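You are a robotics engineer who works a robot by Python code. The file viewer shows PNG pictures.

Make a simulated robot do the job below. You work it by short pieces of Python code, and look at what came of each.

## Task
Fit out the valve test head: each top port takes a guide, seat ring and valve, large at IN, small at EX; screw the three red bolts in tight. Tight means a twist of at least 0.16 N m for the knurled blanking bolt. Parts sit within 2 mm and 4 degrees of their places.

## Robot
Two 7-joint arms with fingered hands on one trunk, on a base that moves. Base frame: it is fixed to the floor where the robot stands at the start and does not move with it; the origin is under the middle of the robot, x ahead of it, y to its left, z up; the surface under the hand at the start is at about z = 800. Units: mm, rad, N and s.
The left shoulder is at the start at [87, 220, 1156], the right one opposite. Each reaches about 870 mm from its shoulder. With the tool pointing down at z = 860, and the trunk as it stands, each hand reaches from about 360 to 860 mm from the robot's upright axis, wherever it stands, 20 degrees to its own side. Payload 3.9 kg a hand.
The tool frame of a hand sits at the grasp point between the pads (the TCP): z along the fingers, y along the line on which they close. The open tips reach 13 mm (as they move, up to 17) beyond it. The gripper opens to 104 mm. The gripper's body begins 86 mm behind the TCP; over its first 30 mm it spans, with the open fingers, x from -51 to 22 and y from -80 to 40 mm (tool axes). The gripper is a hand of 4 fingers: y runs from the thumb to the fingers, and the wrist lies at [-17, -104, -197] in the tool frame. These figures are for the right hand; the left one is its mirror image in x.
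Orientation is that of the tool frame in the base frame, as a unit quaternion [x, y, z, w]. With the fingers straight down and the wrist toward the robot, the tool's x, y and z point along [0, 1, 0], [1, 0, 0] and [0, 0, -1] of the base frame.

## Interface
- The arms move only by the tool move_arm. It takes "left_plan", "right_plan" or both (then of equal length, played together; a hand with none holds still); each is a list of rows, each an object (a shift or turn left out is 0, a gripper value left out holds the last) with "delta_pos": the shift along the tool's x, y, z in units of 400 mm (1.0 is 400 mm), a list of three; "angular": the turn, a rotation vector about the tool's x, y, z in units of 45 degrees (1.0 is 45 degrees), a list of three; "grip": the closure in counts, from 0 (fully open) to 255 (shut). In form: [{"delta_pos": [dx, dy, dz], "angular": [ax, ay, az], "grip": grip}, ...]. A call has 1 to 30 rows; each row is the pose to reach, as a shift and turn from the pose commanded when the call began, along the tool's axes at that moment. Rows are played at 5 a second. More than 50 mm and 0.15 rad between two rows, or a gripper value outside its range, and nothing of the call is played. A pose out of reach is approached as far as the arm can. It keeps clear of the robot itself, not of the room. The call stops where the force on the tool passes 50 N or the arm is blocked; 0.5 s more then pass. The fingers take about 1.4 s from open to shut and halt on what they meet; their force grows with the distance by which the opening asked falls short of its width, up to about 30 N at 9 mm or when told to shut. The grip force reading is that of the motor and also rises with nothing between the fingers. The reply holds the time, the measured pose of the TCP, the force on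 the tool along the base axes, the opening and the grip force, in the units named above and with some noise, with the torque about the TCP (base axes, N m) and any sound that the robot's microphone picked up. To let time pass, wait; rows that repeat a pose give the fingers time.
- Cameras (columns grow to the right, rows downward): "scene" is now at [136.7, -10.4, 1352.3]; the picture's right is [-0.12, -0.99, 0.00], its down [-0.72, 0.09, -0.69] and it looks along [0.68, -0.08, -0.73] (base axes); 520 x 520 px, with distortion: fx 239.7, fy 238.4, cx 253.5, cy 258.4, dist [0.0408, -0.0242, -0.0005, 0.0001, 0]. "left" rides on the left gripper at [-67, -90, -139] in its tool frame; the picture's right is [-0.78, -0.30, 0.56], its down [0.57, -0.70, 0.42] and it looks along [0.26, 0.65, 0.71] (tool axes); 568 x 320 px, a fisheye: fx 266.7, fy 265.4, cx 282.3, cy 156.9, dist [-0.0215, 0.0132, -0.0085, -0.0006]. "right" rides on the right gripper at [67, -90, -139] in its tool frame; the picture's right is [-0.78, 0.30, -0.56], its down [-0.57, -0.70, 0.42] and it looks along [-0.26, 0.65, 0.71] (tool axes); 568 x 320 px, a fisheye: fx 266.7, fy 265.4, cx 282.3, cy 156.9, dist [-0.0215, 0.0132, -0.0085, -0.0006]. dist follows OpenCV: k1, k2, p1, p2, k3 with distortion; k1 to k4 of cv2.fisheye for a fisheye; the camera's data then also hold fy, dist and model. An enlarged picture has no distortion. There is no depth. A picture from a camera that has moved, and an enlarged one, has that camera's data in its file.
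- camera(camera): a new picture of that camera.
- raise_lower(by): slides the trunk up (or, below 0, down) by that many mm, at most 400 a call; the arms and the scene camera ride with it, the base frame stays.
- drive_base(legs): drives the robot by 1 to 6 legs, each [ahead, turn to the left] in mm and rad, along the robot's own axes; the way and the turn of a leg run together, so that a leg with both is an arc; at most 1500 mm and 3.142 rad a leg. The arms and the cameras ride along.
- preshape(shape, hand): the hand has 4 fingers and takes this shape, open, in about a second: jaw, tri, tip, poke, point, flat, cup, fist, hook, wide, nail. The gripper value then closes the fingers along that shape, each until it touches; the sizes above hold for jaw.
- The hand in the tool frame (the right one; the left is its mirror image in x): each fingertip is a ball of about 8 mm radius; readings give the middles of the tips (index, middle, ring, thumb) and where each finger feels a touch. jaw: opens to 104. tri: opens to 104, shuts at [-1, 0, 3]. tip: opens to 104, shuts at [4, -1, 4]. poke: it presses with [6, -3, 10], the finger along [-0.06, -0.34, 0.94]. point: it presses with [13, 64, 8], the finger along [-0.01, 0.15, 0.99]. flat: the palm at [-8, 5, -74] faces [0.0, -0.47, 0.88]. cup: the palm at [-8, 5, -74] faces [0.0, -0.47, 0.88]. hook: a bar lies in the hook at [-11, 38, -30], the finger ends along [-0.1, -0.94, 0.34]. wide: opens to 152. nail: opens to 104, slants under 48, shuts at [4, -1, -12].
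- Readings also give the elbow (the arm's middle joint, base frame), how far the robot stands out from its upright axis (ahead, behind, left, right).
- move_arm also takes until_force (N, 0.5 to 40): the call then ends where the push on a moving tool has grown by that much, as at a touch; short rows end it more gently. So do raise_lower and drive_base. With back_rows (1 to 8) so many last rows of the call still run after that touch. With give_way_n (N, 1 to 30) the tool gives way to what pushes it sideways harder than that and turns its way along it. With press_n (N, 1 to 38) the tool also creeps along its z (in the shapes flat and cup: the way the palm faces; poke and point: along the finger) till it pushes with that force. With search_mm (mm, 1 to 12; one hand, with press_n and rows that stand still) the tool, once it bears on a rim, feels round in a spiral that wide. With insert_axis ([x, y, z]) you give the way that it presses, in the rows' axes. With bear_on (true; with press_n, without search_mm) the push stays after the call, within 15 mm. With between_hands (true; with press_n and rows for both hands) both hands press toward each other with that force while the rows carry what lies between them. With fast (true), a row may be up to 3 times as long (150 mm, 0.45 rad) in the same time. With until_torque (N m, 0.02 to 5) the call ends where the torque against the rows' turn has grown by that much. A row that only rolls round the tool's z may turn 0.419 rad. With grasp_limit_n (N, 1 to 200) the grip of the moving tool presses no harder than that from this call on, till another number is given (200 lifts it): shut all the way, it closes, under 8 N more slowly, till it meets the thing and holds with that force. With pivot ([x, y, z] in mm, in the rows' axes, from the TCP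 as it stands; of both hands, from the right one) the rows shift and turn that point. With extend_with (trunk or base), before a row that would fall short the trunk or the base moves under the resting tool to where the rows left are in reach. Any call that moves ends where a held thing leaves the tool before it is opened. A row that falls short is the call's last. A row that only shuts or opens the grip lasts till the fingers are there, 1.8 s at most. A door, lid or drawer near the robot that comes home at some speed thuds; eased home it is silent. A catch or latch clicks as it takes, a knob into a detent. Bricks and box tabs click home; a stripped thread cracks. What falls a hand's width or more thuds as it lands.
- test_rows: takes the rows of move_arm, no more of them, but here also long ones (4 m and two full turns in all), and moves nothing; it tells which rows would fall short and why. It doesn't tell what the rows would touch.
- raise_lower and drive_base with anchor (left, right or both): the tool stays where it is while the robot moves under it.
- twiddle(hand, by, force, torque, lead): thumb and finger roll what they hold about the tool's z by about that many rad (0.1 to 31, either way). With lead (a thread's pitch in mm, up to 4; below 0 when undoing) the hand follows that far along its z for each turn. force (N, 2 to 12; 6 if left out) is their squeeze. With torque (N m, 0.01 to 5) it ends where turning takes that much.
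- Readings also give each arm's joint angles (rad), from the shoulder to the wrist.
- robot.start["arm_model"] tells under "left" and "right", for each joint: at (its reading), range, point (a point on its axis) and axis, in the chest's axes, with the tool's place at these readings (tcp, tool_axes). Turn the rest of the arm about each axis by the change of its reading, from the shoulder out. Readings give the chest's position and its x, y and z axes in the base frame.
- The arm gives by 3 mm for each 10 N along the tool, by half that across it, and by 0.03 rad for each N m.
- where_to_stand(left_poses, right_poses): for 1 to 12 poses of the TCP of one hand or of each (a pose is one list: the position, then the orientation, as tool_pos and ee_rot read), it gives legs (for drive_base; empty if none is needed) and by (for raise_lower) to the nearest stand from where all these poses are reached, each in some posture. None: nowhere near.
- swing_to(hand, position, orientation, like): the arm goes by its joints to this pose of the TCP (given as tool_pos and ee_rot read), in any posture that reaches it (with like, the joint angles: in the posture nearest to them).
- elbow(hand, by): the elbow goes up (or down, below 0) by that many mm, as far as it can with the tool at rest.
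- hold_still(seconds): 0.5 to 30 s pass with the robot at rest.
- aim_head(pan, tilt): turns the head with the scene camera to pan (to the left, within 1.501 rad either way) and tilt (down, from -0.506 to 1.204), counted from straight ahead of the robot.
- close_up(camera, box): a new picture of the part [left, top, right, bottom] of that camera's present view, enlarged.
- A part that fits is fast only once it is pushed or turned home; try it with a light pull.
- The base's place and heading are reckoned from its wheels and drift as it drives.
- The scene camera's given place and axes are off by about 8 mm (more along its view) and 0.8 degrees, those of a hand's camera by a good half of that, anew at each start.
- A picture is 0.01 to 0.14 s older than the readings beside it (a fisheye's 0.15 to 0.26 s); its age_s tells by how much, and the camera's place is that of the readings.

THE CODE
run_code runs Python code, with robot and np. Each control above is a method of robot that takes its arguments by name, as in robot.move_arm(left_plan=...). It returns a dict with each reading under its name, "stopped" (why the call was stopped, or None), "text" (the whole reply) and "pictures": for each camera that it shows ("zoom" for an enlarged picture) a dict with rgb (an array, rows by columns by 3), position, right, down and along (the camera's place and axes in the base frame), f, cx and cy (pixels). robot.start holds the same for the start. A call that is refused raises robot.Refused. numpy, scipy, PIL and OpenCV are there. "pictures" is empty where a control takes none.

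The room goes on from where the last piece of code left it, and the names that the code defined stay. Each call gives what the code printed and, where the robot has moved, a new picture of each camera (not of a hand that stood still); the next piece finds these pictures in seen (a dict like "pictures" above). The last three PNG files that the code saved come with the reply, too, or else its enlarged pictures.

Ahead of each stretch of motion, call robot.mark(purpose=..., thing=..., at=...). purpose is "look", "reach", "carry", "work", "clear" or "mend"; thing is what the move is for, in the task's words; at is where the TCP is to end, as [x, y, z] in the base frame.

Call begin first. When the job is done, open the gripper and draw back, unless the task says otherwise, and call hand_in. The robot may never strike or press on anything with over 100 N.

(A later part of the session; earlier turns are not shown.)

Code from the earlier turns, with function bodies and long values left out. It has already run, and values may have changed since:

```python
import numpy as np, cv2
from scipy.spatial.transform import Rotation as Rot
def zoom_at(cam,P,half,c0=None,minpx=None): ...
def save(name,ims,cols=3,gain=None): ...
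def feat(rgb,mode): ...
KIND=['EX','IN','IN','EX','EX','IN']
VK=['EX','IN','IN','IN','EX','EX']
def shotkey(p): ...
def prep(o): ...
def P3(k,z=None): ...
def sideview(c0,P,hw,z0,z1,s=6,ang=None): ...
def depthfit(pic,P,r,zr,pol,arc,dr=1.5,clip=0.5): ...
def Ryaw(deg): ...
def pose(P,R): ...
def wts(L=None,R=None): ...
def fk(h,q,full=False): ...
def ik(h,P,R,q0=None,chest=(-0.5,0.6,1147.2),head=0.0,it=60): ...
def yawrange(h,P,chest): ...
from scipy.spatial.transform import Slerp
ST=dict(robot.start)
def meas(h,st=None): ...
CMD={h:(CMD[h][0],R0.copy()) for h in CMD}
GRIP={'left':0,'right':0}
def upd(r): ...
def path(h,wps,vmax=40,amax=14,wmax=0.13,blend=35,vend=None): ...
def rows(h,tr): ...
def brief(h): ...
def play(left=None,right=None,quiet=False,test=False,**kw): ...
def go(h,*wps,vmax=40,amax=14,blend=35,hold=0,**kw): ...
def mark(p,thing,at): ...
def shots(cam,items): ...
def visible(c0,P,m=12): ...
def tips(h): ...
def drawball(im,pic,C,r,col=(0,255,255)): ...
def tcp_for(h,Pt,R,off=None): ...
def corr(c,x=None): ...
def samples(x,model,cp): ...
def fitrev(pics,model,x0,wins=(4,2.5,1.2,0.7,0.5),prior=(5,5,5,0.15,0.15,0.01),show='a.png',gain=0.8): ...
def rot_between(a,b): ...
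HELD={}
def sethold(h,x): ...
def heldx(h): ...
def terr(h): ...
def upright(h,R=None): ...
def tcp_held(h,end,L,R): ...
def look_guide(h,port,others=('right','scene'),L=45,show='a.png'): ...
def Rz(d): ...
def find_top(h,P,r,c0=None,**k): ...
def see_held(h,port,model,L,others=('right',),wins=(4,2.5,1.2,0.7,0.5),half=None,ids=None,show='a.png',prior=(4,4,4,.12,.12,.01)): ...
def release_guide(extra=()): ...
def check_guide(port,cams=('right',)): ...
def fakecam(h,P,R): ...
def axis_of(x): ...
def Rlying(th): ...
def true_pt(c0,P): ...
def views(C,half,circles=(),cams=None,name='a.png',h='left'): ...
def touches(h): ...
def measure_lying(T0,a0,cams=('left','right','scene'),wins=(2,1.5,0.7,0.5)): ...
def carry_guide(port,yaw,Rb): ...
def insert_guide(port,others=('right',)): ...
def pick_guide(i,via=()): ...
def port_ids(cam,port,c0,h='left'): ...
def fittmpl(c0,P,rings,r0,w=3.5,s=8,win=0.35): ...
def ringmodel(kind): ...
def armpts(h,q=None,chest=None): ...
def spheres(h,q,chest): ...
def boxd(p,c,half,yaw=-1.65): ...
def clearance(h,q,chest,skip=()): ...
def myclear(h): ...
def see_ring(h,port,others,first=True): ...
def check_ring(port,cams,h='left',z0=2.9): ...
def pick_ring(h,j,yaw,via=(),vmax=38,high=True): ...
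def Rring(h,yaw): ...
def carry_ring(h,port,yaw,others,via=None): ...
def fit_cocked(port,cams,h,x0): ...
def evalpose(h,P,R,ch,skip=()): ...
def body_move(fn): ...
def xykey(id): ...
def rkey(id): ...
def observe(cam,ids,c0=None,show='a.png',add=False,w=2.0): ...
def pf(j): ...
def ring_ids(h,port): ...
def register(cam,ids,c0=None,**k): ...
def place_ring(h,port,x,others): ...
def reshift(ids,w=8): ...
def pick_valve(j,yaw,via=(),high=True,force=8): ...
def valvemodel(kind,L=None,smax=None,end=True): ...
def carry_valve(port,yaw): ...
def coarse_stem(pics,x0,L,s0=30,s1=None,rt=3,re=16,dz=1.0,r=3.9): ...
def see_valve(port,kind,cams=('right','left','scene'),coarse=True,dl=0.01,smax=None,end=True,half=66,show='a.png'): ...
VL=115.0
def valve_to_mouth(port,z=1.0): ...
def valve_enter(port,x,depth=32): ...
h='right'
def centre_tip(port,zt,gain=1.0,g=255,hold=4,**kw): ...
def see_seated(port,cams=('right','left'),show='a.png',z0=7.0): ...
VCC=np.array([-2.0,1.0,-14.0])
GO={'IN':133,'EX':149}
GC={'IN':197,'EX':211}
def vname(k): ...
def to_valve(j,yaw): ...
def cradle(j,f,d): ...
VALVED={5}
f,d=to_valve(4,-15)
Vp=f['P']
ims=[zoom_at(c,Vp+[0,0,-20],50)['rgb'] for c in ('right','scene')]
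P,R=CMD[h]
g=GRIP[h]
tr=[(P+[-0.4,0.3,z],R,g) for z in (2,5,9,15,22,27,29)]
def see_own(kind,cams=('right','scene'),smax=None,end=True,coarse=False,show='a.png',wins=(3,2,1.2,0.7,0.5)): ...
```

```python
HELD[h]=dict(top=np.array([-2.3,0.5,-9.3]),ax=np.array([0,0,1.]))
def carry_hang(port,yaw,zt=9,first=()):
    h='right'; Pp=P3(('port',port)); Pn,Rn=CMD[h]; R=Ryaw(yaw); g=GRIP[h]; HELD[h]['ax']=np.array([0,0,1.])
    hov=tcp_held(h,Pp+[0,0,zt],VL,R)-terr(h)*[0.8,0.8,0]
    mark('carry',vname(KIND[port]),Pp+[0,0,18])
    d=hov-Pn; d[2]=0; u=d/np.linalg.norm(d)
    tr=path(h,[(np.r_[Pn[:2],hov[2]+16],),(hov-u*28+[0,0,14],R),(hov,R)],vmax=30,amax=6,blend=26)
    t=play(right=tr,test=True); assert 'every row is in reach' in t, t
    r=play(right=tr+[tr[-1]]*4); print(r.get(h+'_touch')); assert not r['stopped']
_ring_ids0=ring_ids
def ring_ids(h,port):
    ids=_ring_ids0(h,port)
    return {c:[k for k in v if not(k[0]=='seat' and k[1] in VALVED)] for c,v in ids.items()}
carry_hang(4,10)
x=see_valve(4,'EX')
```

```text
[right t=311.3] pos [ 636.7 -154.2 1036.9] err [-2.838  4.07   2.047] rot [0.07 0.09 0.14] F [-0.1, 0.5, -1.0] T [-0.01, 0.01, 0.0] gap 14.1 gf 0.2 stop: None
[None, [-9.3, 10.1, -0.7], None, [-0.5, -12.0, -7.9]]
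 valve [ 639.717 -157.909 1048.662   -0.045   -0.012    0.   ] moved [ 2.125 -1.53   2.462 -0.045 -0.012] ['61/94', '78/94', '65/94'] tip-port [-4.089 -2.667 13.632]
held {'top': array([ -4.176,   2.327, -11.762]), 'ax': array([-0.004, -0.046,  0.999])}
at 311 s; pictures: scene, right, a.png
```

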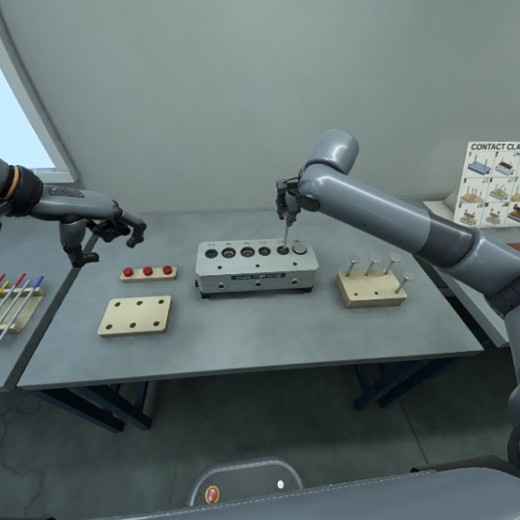

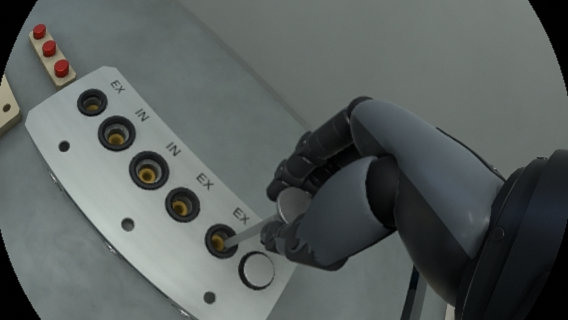

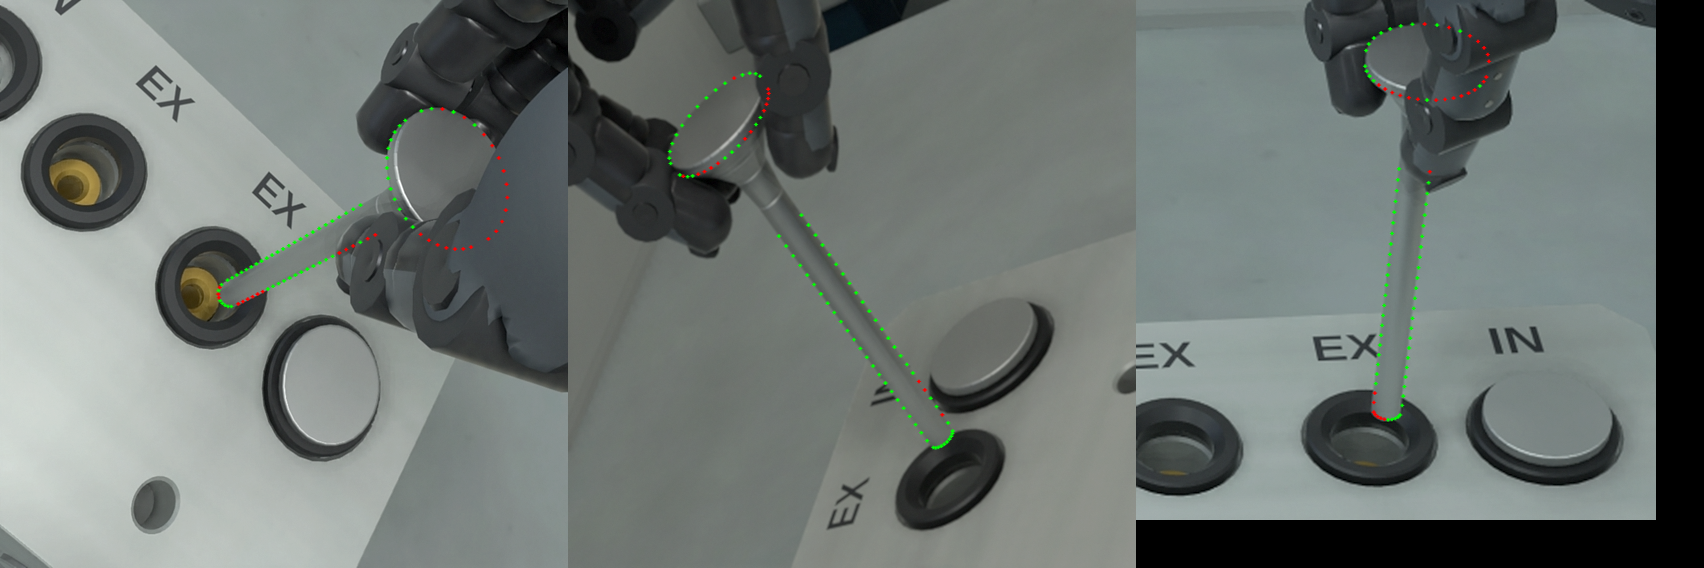

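```python
print(ST['right_fingertips'])
def to_mouth(port,z=-11.0,gain=0.85):
    h='right'; R1=upright(h); Pp=P3(('port',port)); P,R=CMD[h]; Et=HELD[h]['top']+HELD[h]['ax']*VL; g=GRIP[h]
    E0=meas(h)[0]+R@Et; d=Pp+[0,0,z]-E0; sl=Slerp([0,1],Rot.from_matrix([R,R1])); tr=[]
    full=(R@Et-R1@Et+d)[:2]; less=full*(1-gain)
    for sx,sz in ((0.25,0.06),(0.6,0.22),(0.9,0.45),(1,0.7),(1,0.9),(1,1)):
        Rk=sl(sx).as_matrix(); tr.append((P+R@Et-Rk@Et+np.r_[(d[:2]-less)*sx,d[2]*sz],Rk,g))
    play(right=tr+[tr[-1]]*4); print(ST['right_fingertips'],ST.get('right_touch'))
    return see_valve(port,KIND[port],smax=VL-22,end=False)
x=to_mouth(4)
```

```text
[[8.1, 14.9, 3.9], [-10.6, 14.1, 2.8], [-30.1, -5.8, -55.8], [-0.2, -16.0, 2.9]]
[right t=313.4] pos [ 635.6 -154.  1012. ] err [-3.496  3.052  1.734] rot [ 0.13 -0.22  0.07] F [-0.1, -0.2, -1.0] T [0.0, -0.04, 0.0] gap 14.1 gf 0.5 stop: None
[[8.1, 14.9, 3.9], [-10.6, 14.1, 2.8], [-30.1, -5.8, -55.8], [-0.2, -16.0, 2.9]] [None, [-8.7, 10.1, -0.3], None, [-1.0, -11.8, -8.3]]
 valve [ 639.278 -156.539 1023.394    0.006   -0.004    0.   ] moved [ 1.189  1.311 -0.445  0.006 -0.004] ['52/84', '65/84', '62/84'] tip-port [  1.31   -0.335 -11.756]
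held {'top': array([ -3.094,   3.703, -11.248]), 'ax': array([-0.009, -0.041,  0.999])}
at 313 s; pictures: scene, right, a.png
```

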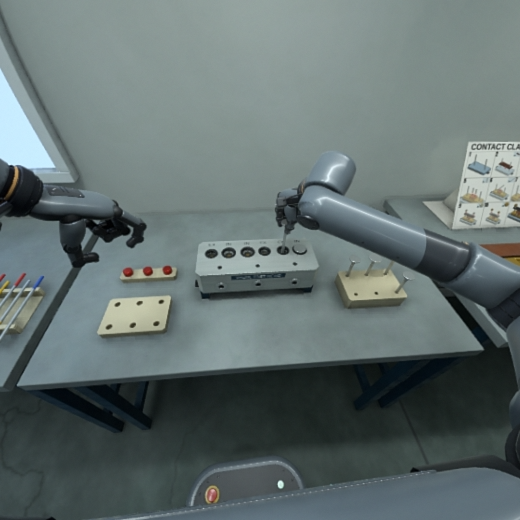

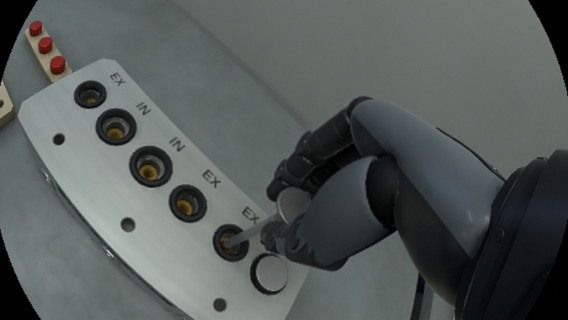

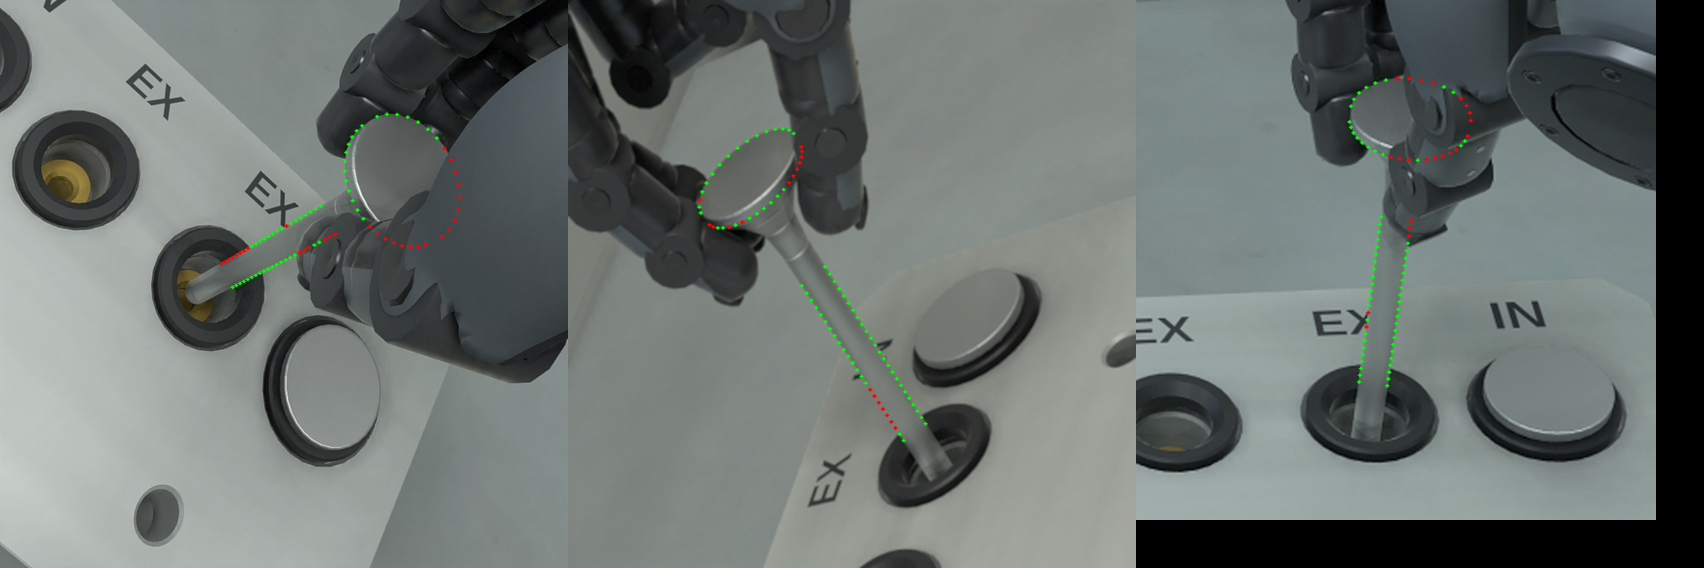

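```python
def enter(port,x,depth=26):
    h='right'; Pp=P3(('port',port)); P,R=CMD[h]; g=GRIP[h]; tip=x[:3]+axis_of(x)*VL; d=Pp-tip
    assert np.hypot(*d[:2])<3.0
    c=np.r_[d[:2]*0.5,0]; D=depth-d[2]
    tr=[(P+c+[0,0,-D*s],R,g) for s in (0.12,0.3,0.48,0.66,0.84,1)]
    z0=x[2]; play(right=tr+[tr[-1]]*3); print(ST.get('right_touch'))
    x1=see_valve(port,KIND[port],coarse=False,smax=VL-depth-6,end=False)
    print('head went down',z0-x1[2],'of',D); return x1,(z0-x1[2])>D-2.0
def feed(port,x):
    h='right'; Pp=P3(('port',port)); P,R=CMD[h]; g=GRIP[h]; g1=GO[KIND[port]]-6
    D=meas(h)[0][2]-938.5; c=np.r_[(Pp-x[:3])[:2]*0.6,0]
    tr=[(P+c+[0,0,-D*s],R,g+(g1-g)*u) for s,u in ((0.08,0),(0.24,0),(0.44,0),(0.64,0),(0.81,0.05),(0.93,0.22),(0.99,0.45),(1,0.72),(1,1))]
    play(right=tr+[tr[-1]]*3); print(ST['right_fingertips'])
    xs=see_seated(port,show='b.png'); VALVED.add(port); return xs
x1,ok=enter(4,x)
if ok: feed(4,x1)
```

```text
[right t=315.3] pos [ 634.5 -152.1  996.7] err [-3.941  4.785  0.678] rot [ 0.13 -0.22  0.07] F [-0.1, 0.7, -1.2] T [-0.03, 0.0, 0.0] gap 14.1 gf 0.6 stop: None
[None, [-8.7, 10.4, -1.1], None, [-1.0, -11.6, -8.1]]
 valve [ 638.137 -156.144 1007.977    0.007   -0.007    0.   ] moved [-0.042 -1.504 -0.117  0.001 -0.003] ['33/84', '63/84', '63/84'] tip-port [  0.285  -0.331 -27.17 ]
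held {'top': array([ -4.568,   3.396, -11.151]), 'ax': array([-0.012, -0.04 ,  0.999])}
head went down 15.41729726029746 of 14.244205499730128
[right t=318.4] pos [ 634.2 -153.3  937.9] err [-4.561  3.87   0.078] rot [ 0.13 -0.22  0.07] F [0.6, -0.4, 0.4] T [0.01, 0.02, 0.0] gap 44.3 gf 0.1 stop: None
[[10.9, 30.2, 4.2], [-10.8, 31.5, 5.0], [-30.6, -6.7, -53.5], [0.1, -30.8, 2.2]]
seated 4 [ 0.49  -0.232  6.785] slope [ 0.023 -0.018] ['32/36', '35/36']
at 318 s; pictures: scene, right, a.png, b.png
```

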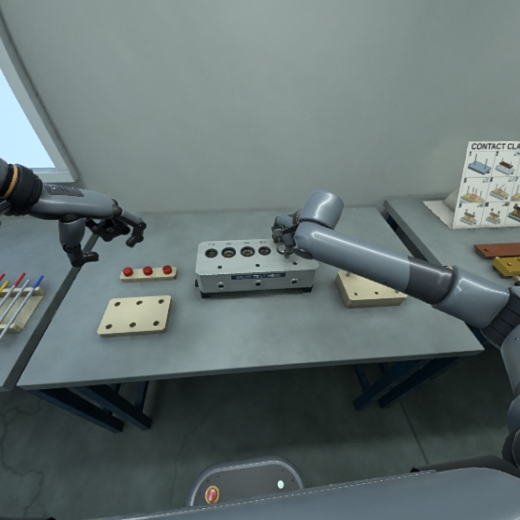

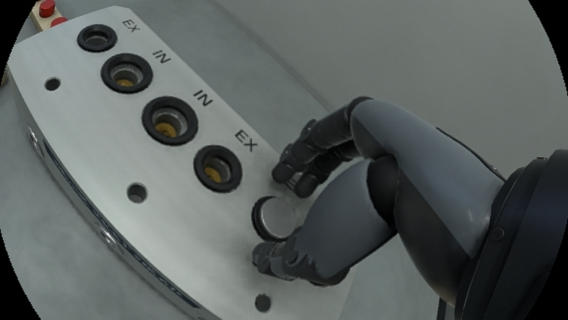

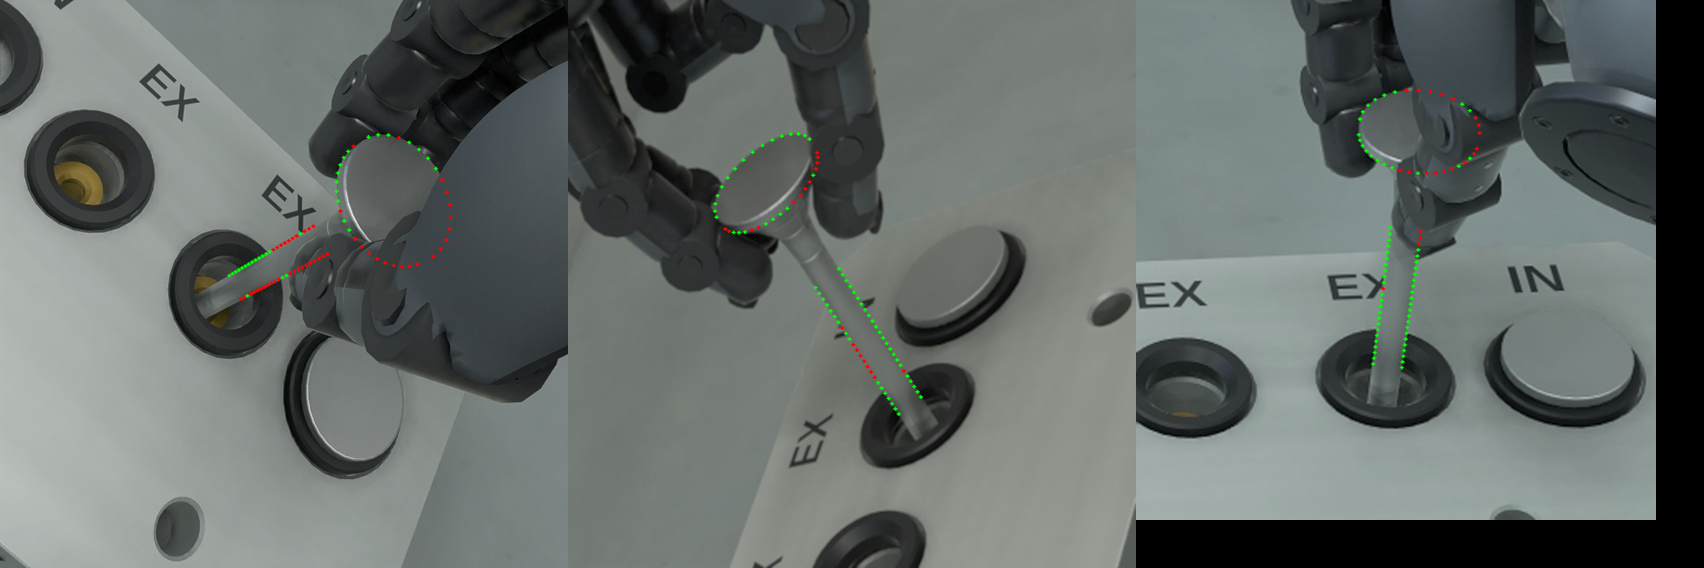

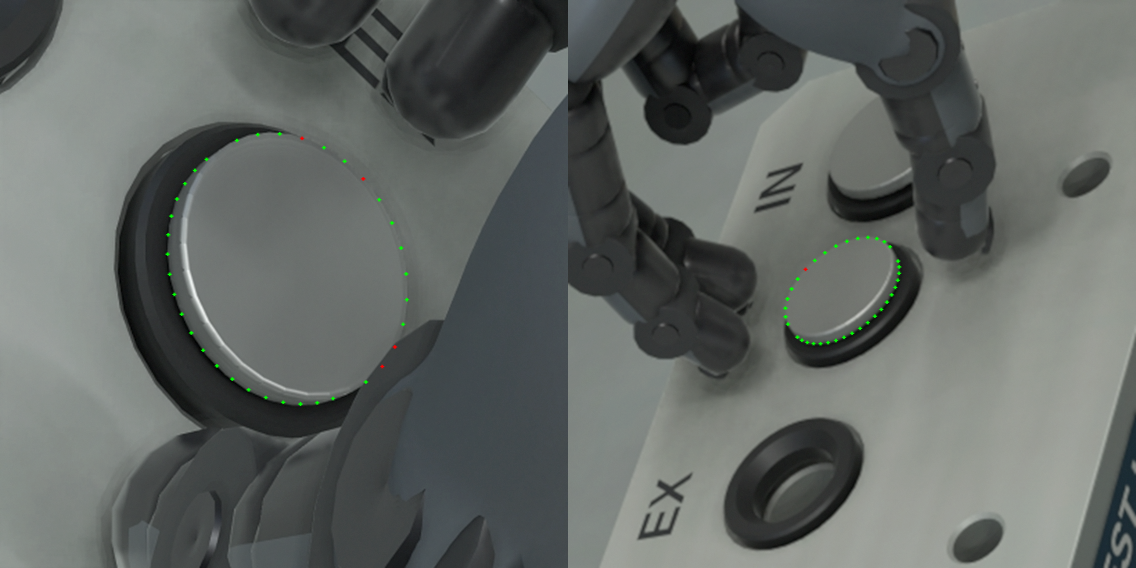

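```python
f,d=to_valve(5,-20)
cradle(5,f,d)
Vp=f['P']; ims=[zoom_at(c,Vp+[0,0,-20],50)['rgb'] for c in ('right','scene')]
save('a.png',ims,gain=0.8)
```

```text
[right t=322.1] pos [ 511.3 -469.9  946.1] err [-1.289  3.267  1.226] rot [ 0.23 -0.12  0.05] F [0.1, -0.1, 0.4] T [-0.03, -0.01, 0.04] gap 43.7 gf 0.0 stop: None
right ('valve', 5) d [ 0.19 -0.19] dr -0.17 n 60
aim [ -1.717  -0.751 -39.226] [[8.8, 29.8, 3.6], [-10.8, 30.1, 4.1], [-30.6, -6.7, -53.5], [0.1, -30.8, 2.2]]
[right t=325.4] pos [ 508.5 -470.6  906.3] err [-2.372  3.318  0.652] rot [ 0.07 -0.09  0.05] F [0.1, -0.1, -0.3] T [-0.02, 0.01, -0.01] gap 16.7 gf 0.0 stop: None
at [-1.083  0.051 -0.574] [[7.4, 17.4, 3.8], [-11.4, 17.6, 4.1], [-30.6, -6.7, -53.5], [-0.5, -18.2, 3.2]] [None, [-8.7, 10.4, -1.1], None, [-1.0, -11.6, -8.1]]
at 325 s; pictures: scene, right, b.png, a.png
```

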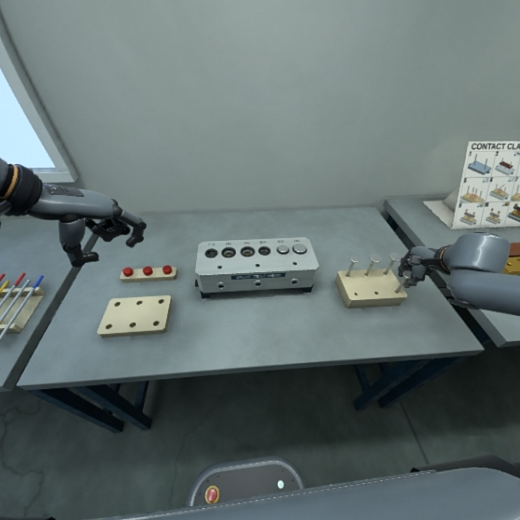

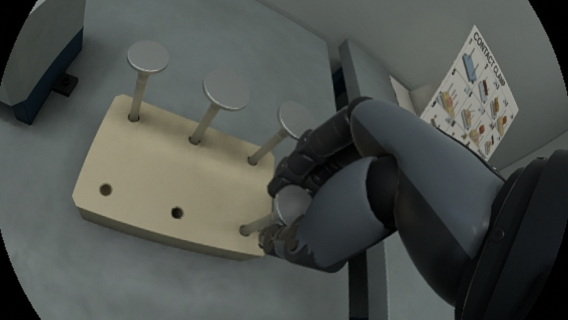

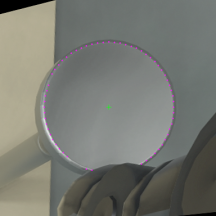

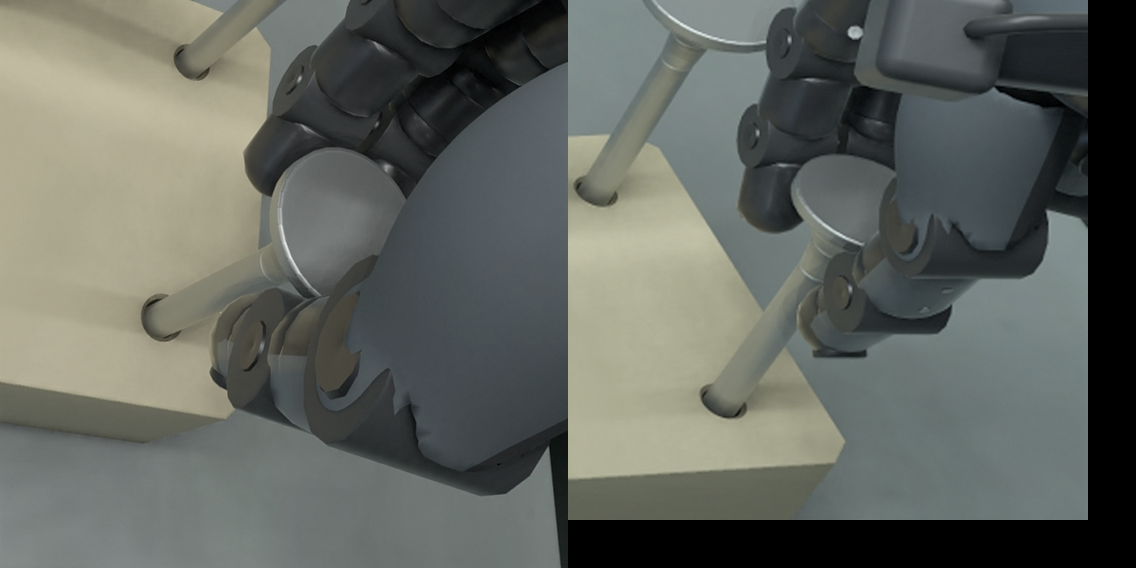

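```python
def carry_hang(port,yaw,zt=8):
    h='right'; Pp=P3(('port',port)); Pn,Rn=CMD[h]; R=Ryaw(yaw); g=GRIP[h]
    HELD[h]=dict(top=np.array([-3.2,2.8,-11.2]) if KIND[port]=='EX' else HTOP.copy(),ax=np.array([0,0,1.]))
    hov=tcp_held(h,Pp+[0,0,zt],VL,R)-np.array([-3.2,3.8,1.5])+[1.5,0.3,0]
    mark('carry',vname(KIND[port]),Pp+[0,0,18])
    d=hov-Pn; d[2]=0; u=d/np.linalg.norm(d); o=Rn@np.array([-1.2,0,0])
    pre=[(Pn+o+[0,0,z],Rn,g) for z in (2,5,9)]
    keep=CMD[h]; CMD[h]=(pre[-1][0],Rn)
    tr=path(h,[(np.r_[(Pn+o)[:2],hov[2]+18],),(hov-u*28+[0,0,16],R),(hov,R)],vmax=30,amax=7,blend=26)
    CMD[h]=keep; tr=pre+tr+[tr[-1]]*4; print('rows',len(tr))
    t=play(right=tr,test=True); assert 'every row is in reach' in t, t
    r=play(right=tr); print(r.get(h+'_touch'),ST['right_fingertips']); assert not r['stopped']
HTOP=np.array([-3.2,2.8,-12.5])
carry_hang(3,15)
x=see_valve(3,'EX')
```

```text
rows 30
[right t=333.4] pos [ 637.7 -100.5 1030.8] err [-3.879  2.257  0.347] rot [0.14 0.18 0.11] F [0.3, 0.2, 0.5] T [0.0, -0.02, -0.02] gap 19.7 gf 6.6 stop: None
[None, [-8.8, 12.4, -1.2], None, [-1.0, -12.1, -3.3]] [[7.4, 17.4, 3.8], [-11.4, 17.6, 4.1], [-30.6, -6.7, -53.5], [0.1, -18.3, 2.4]]
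 valve [ 642.645 -103.674 1039.589   -0.045    0.056    0.   ] moved [ 1.412 -0.808 -2.411 -0.045  0.056] ['51/94', '64/94', '76/94'] tip-port [-2.931  4.341  4.73 ]
held {'top': array([-4.346,  3.955, -8.789]), 'ax': array([ 0.065, -0.029,  0.997])}
at 333 s; pictures: scene, right, a.png
```

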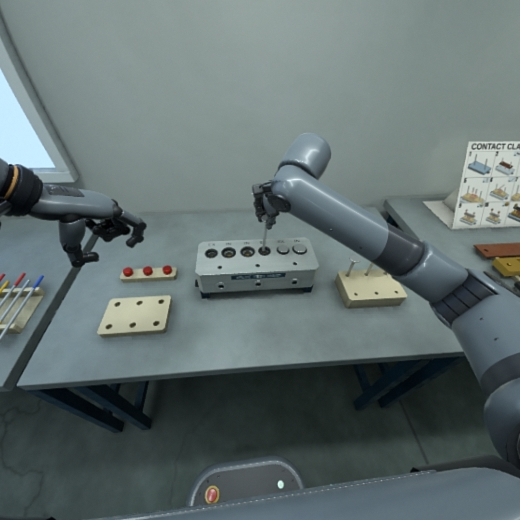

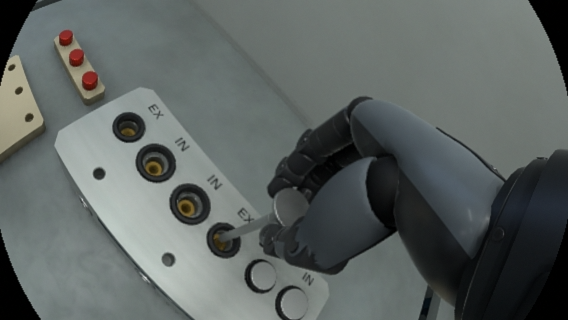

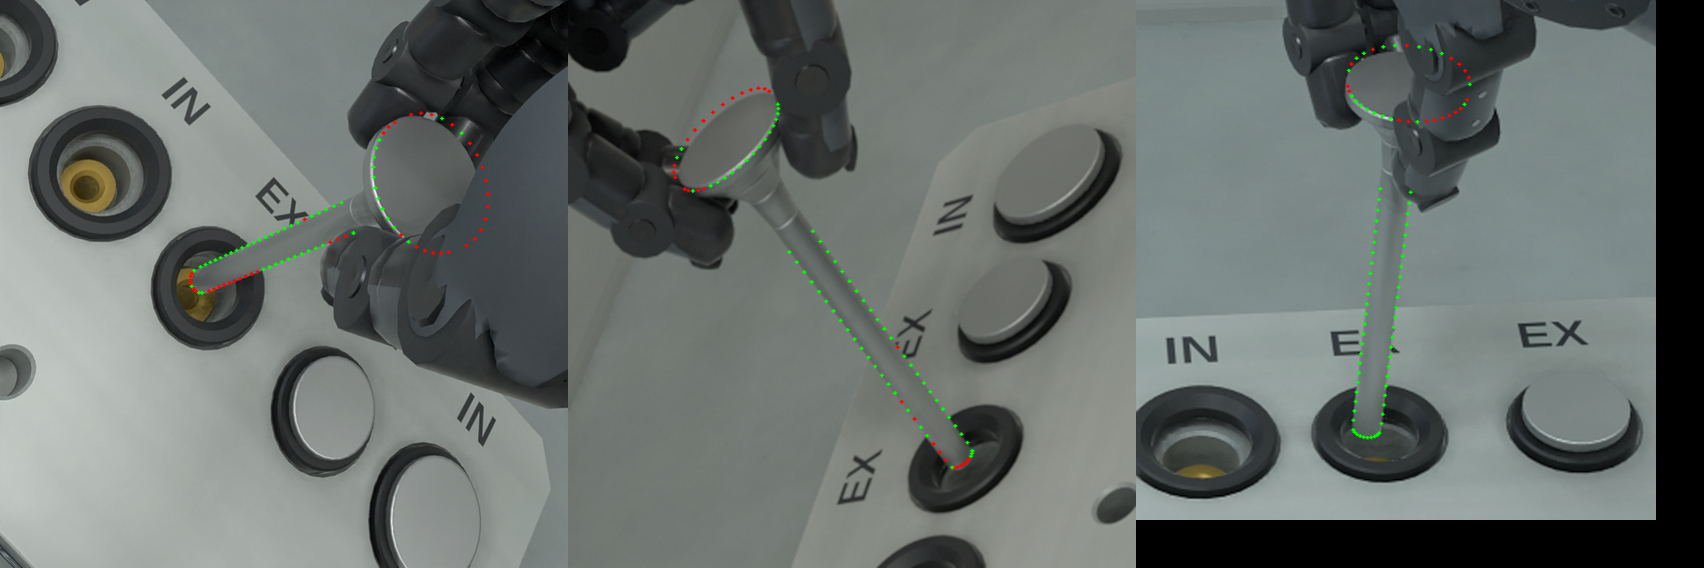

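```python
HELD[h]['top']=HELD[h]['top']+HELD[h]['ax']*2.2
x=see_valve(3,'EX',coarse=False)
```

```text
valve [ 642.677 -103.367 1038.668   -0.042    0.051   -0.   ] moved [ 0.131  0.185  1.272  0.003 -0.005] ['54/94', '62/94', '61/94'] tip-port [-2.599  4.116  3.767]
held {'top': array([-4.057,  4.066, -7.868]), 'ax': array([ 0.06 , -0.028,  0.998])}
at 333 s; pictures: a.png
```

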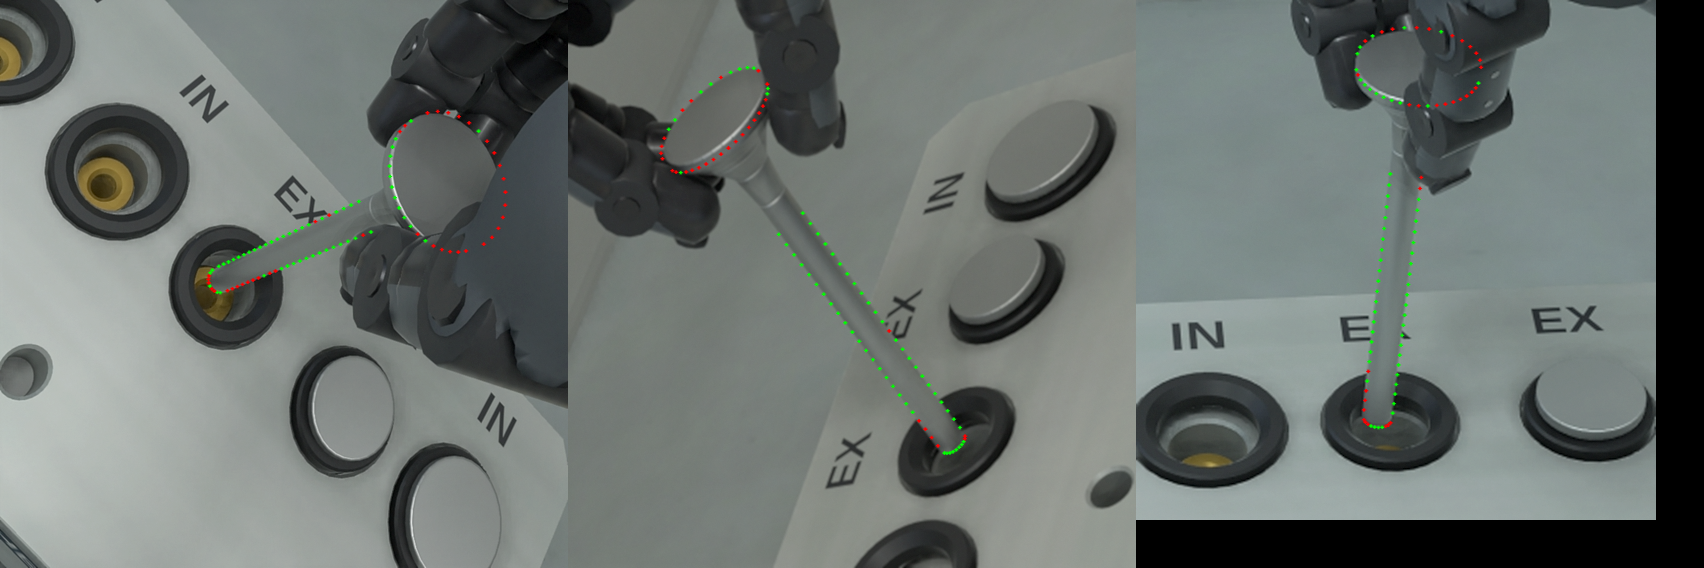

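```python
def to_mouth(port,z=-11.0,gain=0.9,**kw):
    h='right'; R1=upright(h); Pp=P3(('port',port)); P,R=CMD[h]; Et=HELD[h]['top']+HELD[h]['ax']*VL; g=GRIP[h]
    E0=meas(h)[0]+R@Et; d=Pp+[0,0,z]-E0; sl=Slerp([0,1],Rot.from_matrix([R,R1])); tr=[]
    full=(R@Et-R1@Et+d)[:2]; less=full*(1-gain)
    for sx,sz in ((0.25,0.06),(0.6,0.22),(0.9,0.45),(1,0.7),(1,0.9),(1,1)):
        Rk=sl(sx).as_matrix(); tr.append((P+R@Et-Rk@Et+np.r_[(d[:2]-less)*sx,d[2]*sz],Rk,g))
    play(right=tr+[tr[-1]]*4,**kw); print(ST['right_fingertips'],ST.get('right_touch'))
    return see_valve(port,KIND[port],smax=VL-22,end=False)
x=to_mouth(3,grasp_limit_n=2.5)
```

```text
[right t=335.9] pos [ 635.   -99.  1015.7] err [-4.847  2.557  0.101] rot [ 0.14 -0.06  0.05] F [0.1, -1.0, 0.3] T [-0.02, -0.04, 0.03] gap 17.1 gf 1.2 stop: None
[[8.1, 15.1, 3.9], [-11.5, 15.0, 4.5], [-30.1, -5.5, -56.7], [0.2, -16.9, 2.8]] [[4.6, 14.9, -6.0], [-9.2, 11.3, -1.5], None, [-0.7, -11.7, -4.6]]
 valve [ 637.756 -100.705 1025.335    0.033    0.038    0.   ] moved [-1.881  0.751  1.428  0.033  0.038] ['57/84', '69/84', '23/84'] tip-port [ 1.186  5.313 -9.669]
held {'top': array([-2.934,  2.485, -9.411]), 'ax': array([0.088, 0.015, 0.996])}
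at 336 s; pictures: scene, right, a.png
```

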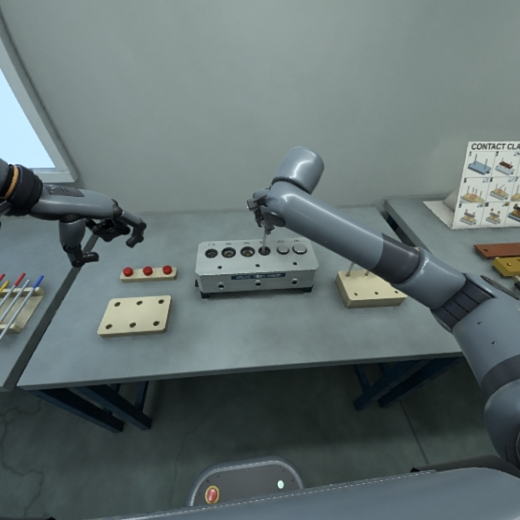

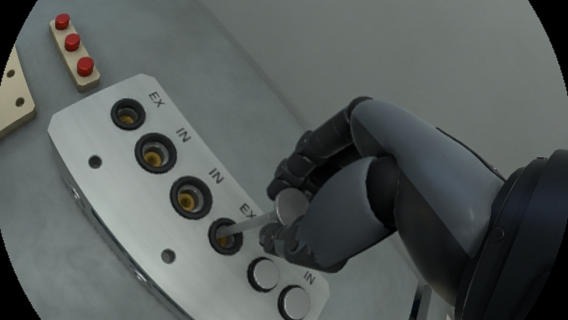

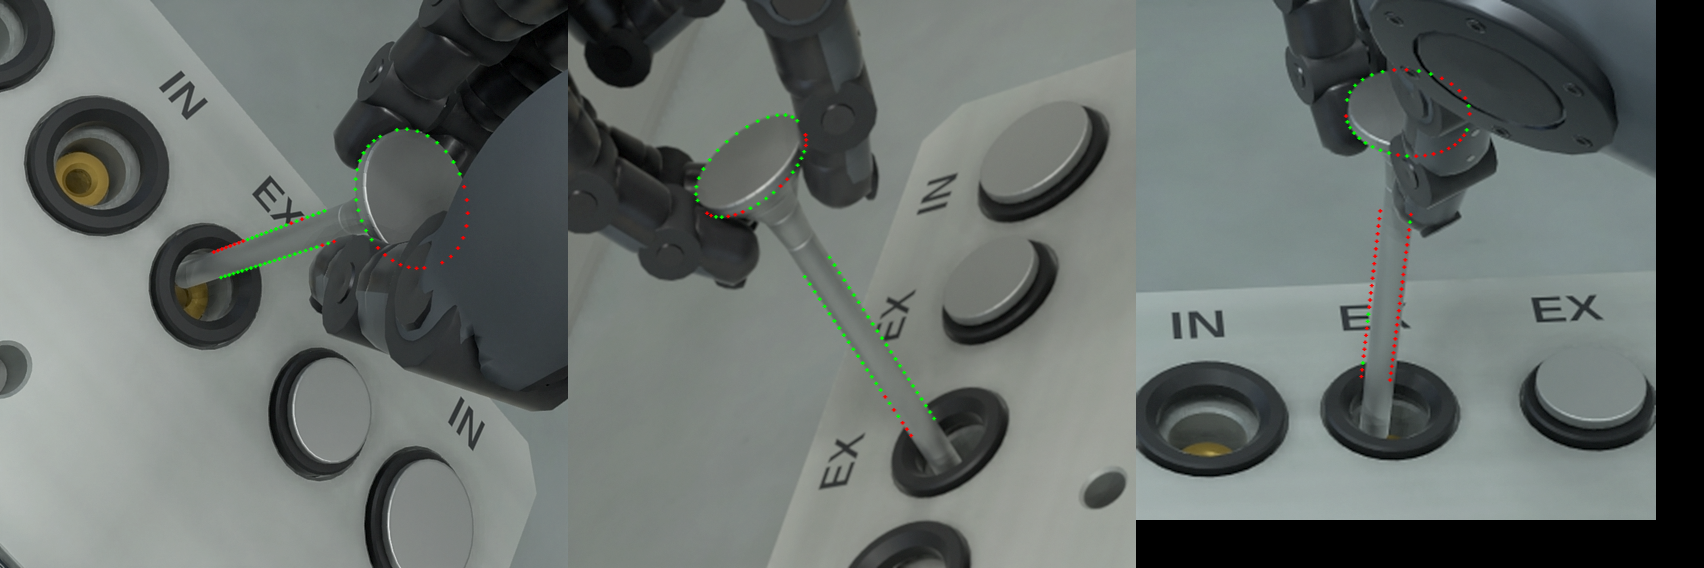

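```python
centre_tip(3,-12.0,gain=0.85,g=GRIP[h])
print(ST['right_fingertips'], ST.get('right_touch'))
x=see_valve(3,'EX',smax=VL-22,end=False)
```

```text
d [-1.008 -4.516 -2.331]
[array([ 640.7, -101.7, 1014.9]), array([ 641.7, -101.9, 1014. ]), array([ 642.4, -102. , 1013.5])]
[right t=337.5] pos [ 637.7  -98.  1012.6] err [-4.659  4.045 -0.856] rot [ 0.2  -0.05  0.11] F [-0.5, 0.4, 0.6] T [-0.01, -0.01, 0.03] gap 16.0 gf 1.3 stop: None
[[8.1, 15.1, 3.9], [-11.5, 15.0, 4.5], [-30.1, -7.1, -56.3], [0.2, -16.9, 2.8]] [[5.6, 15.0, -4.6], [-9.0, 11.5, -1.3], None, [-0.1, -11.5, -5.1]]
 valve [ 640.38   -99.675 1021.563    0.012   -0.029    0.   ] moved [-0.397 -0.337 -0.634  0.012 -0.029] ['55/84', '66/84', '64/84'] tip-port [  1.327  -1.385 -13.534]
held {'top': array([-3.099,  2.023, -8.753]), 'ax': array([0.057, 0.018, 0.998])}
at 338 s; pictures: scene, right, a.png
```

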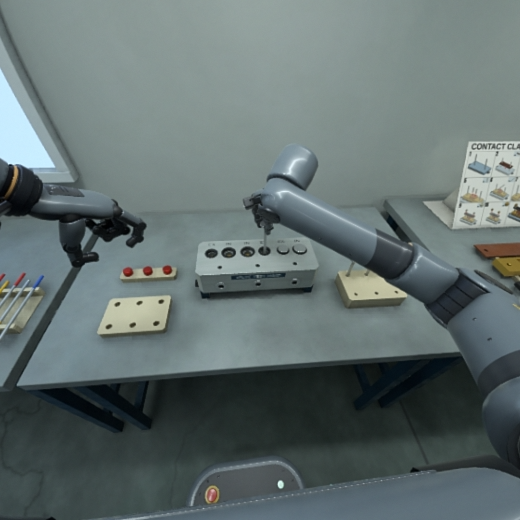

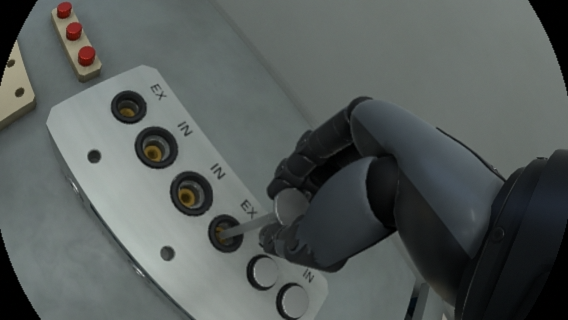

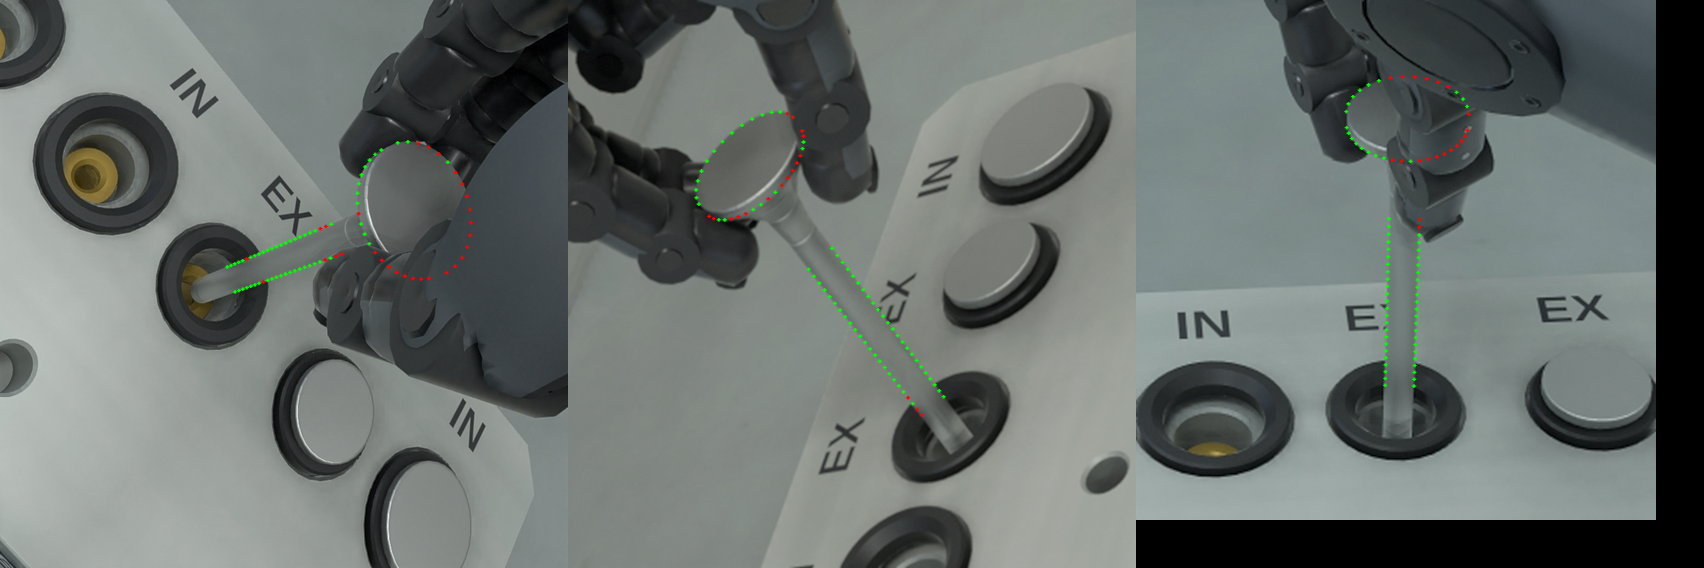

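```python
x1,ok=enter(3,x,depth=25)
if ok: feed(3,x1)
```

```text
[right t=339.4] pos [ 636.6  -99.7 1003.4] err [-5.095  1.653  1.41 ] rot [ 0.2  -0.05  0.11] F [0.6, 0.0, -0.6] T [0.01, -0.03, -0.01] gap 16.0 gf 0.3 stop: None
[None, [-9.6, 11.0, -0.8], None, [-1.0, -12.8, -5.1]]
 valve [ 640.408 -100.497 1011.565    0.002   -0.013    0.   ] moved [ 1.127  0.878 -0.797 -0.01   0.016] ['45/84', '64/84', '66/84'] tip-port [  0.212  -0.358 -23.578]
held {'top': array([-2.477,  3.351, -8.027]), 'ax': array([0.075, 0.013, 0.997])}
head went down 9.997346675989547 of 11.465974551447971
[right t=342.5] pos [638.4 -98.5 938.8] err [-3.298  3.529  1.71 ] rot [ 0.2  -0.05  0.11] F [0.1, -0.3, 0.3] T [0.05, 0.03, 0.0] gap 44.7 gf 0.0 stop: None
[[10.0, 29.6, 4.0], [-10.0, 30.3, 4.6], [-30.4, -7.8, -53.4], [-0.6, -31.2, 2.4]]
seated 3 [0.185 0.093 6.748] slope [ 0.015 -0.013] ['34/36', '28/36']
at 343 s; pictures: scene, right, a.png, b.png
```

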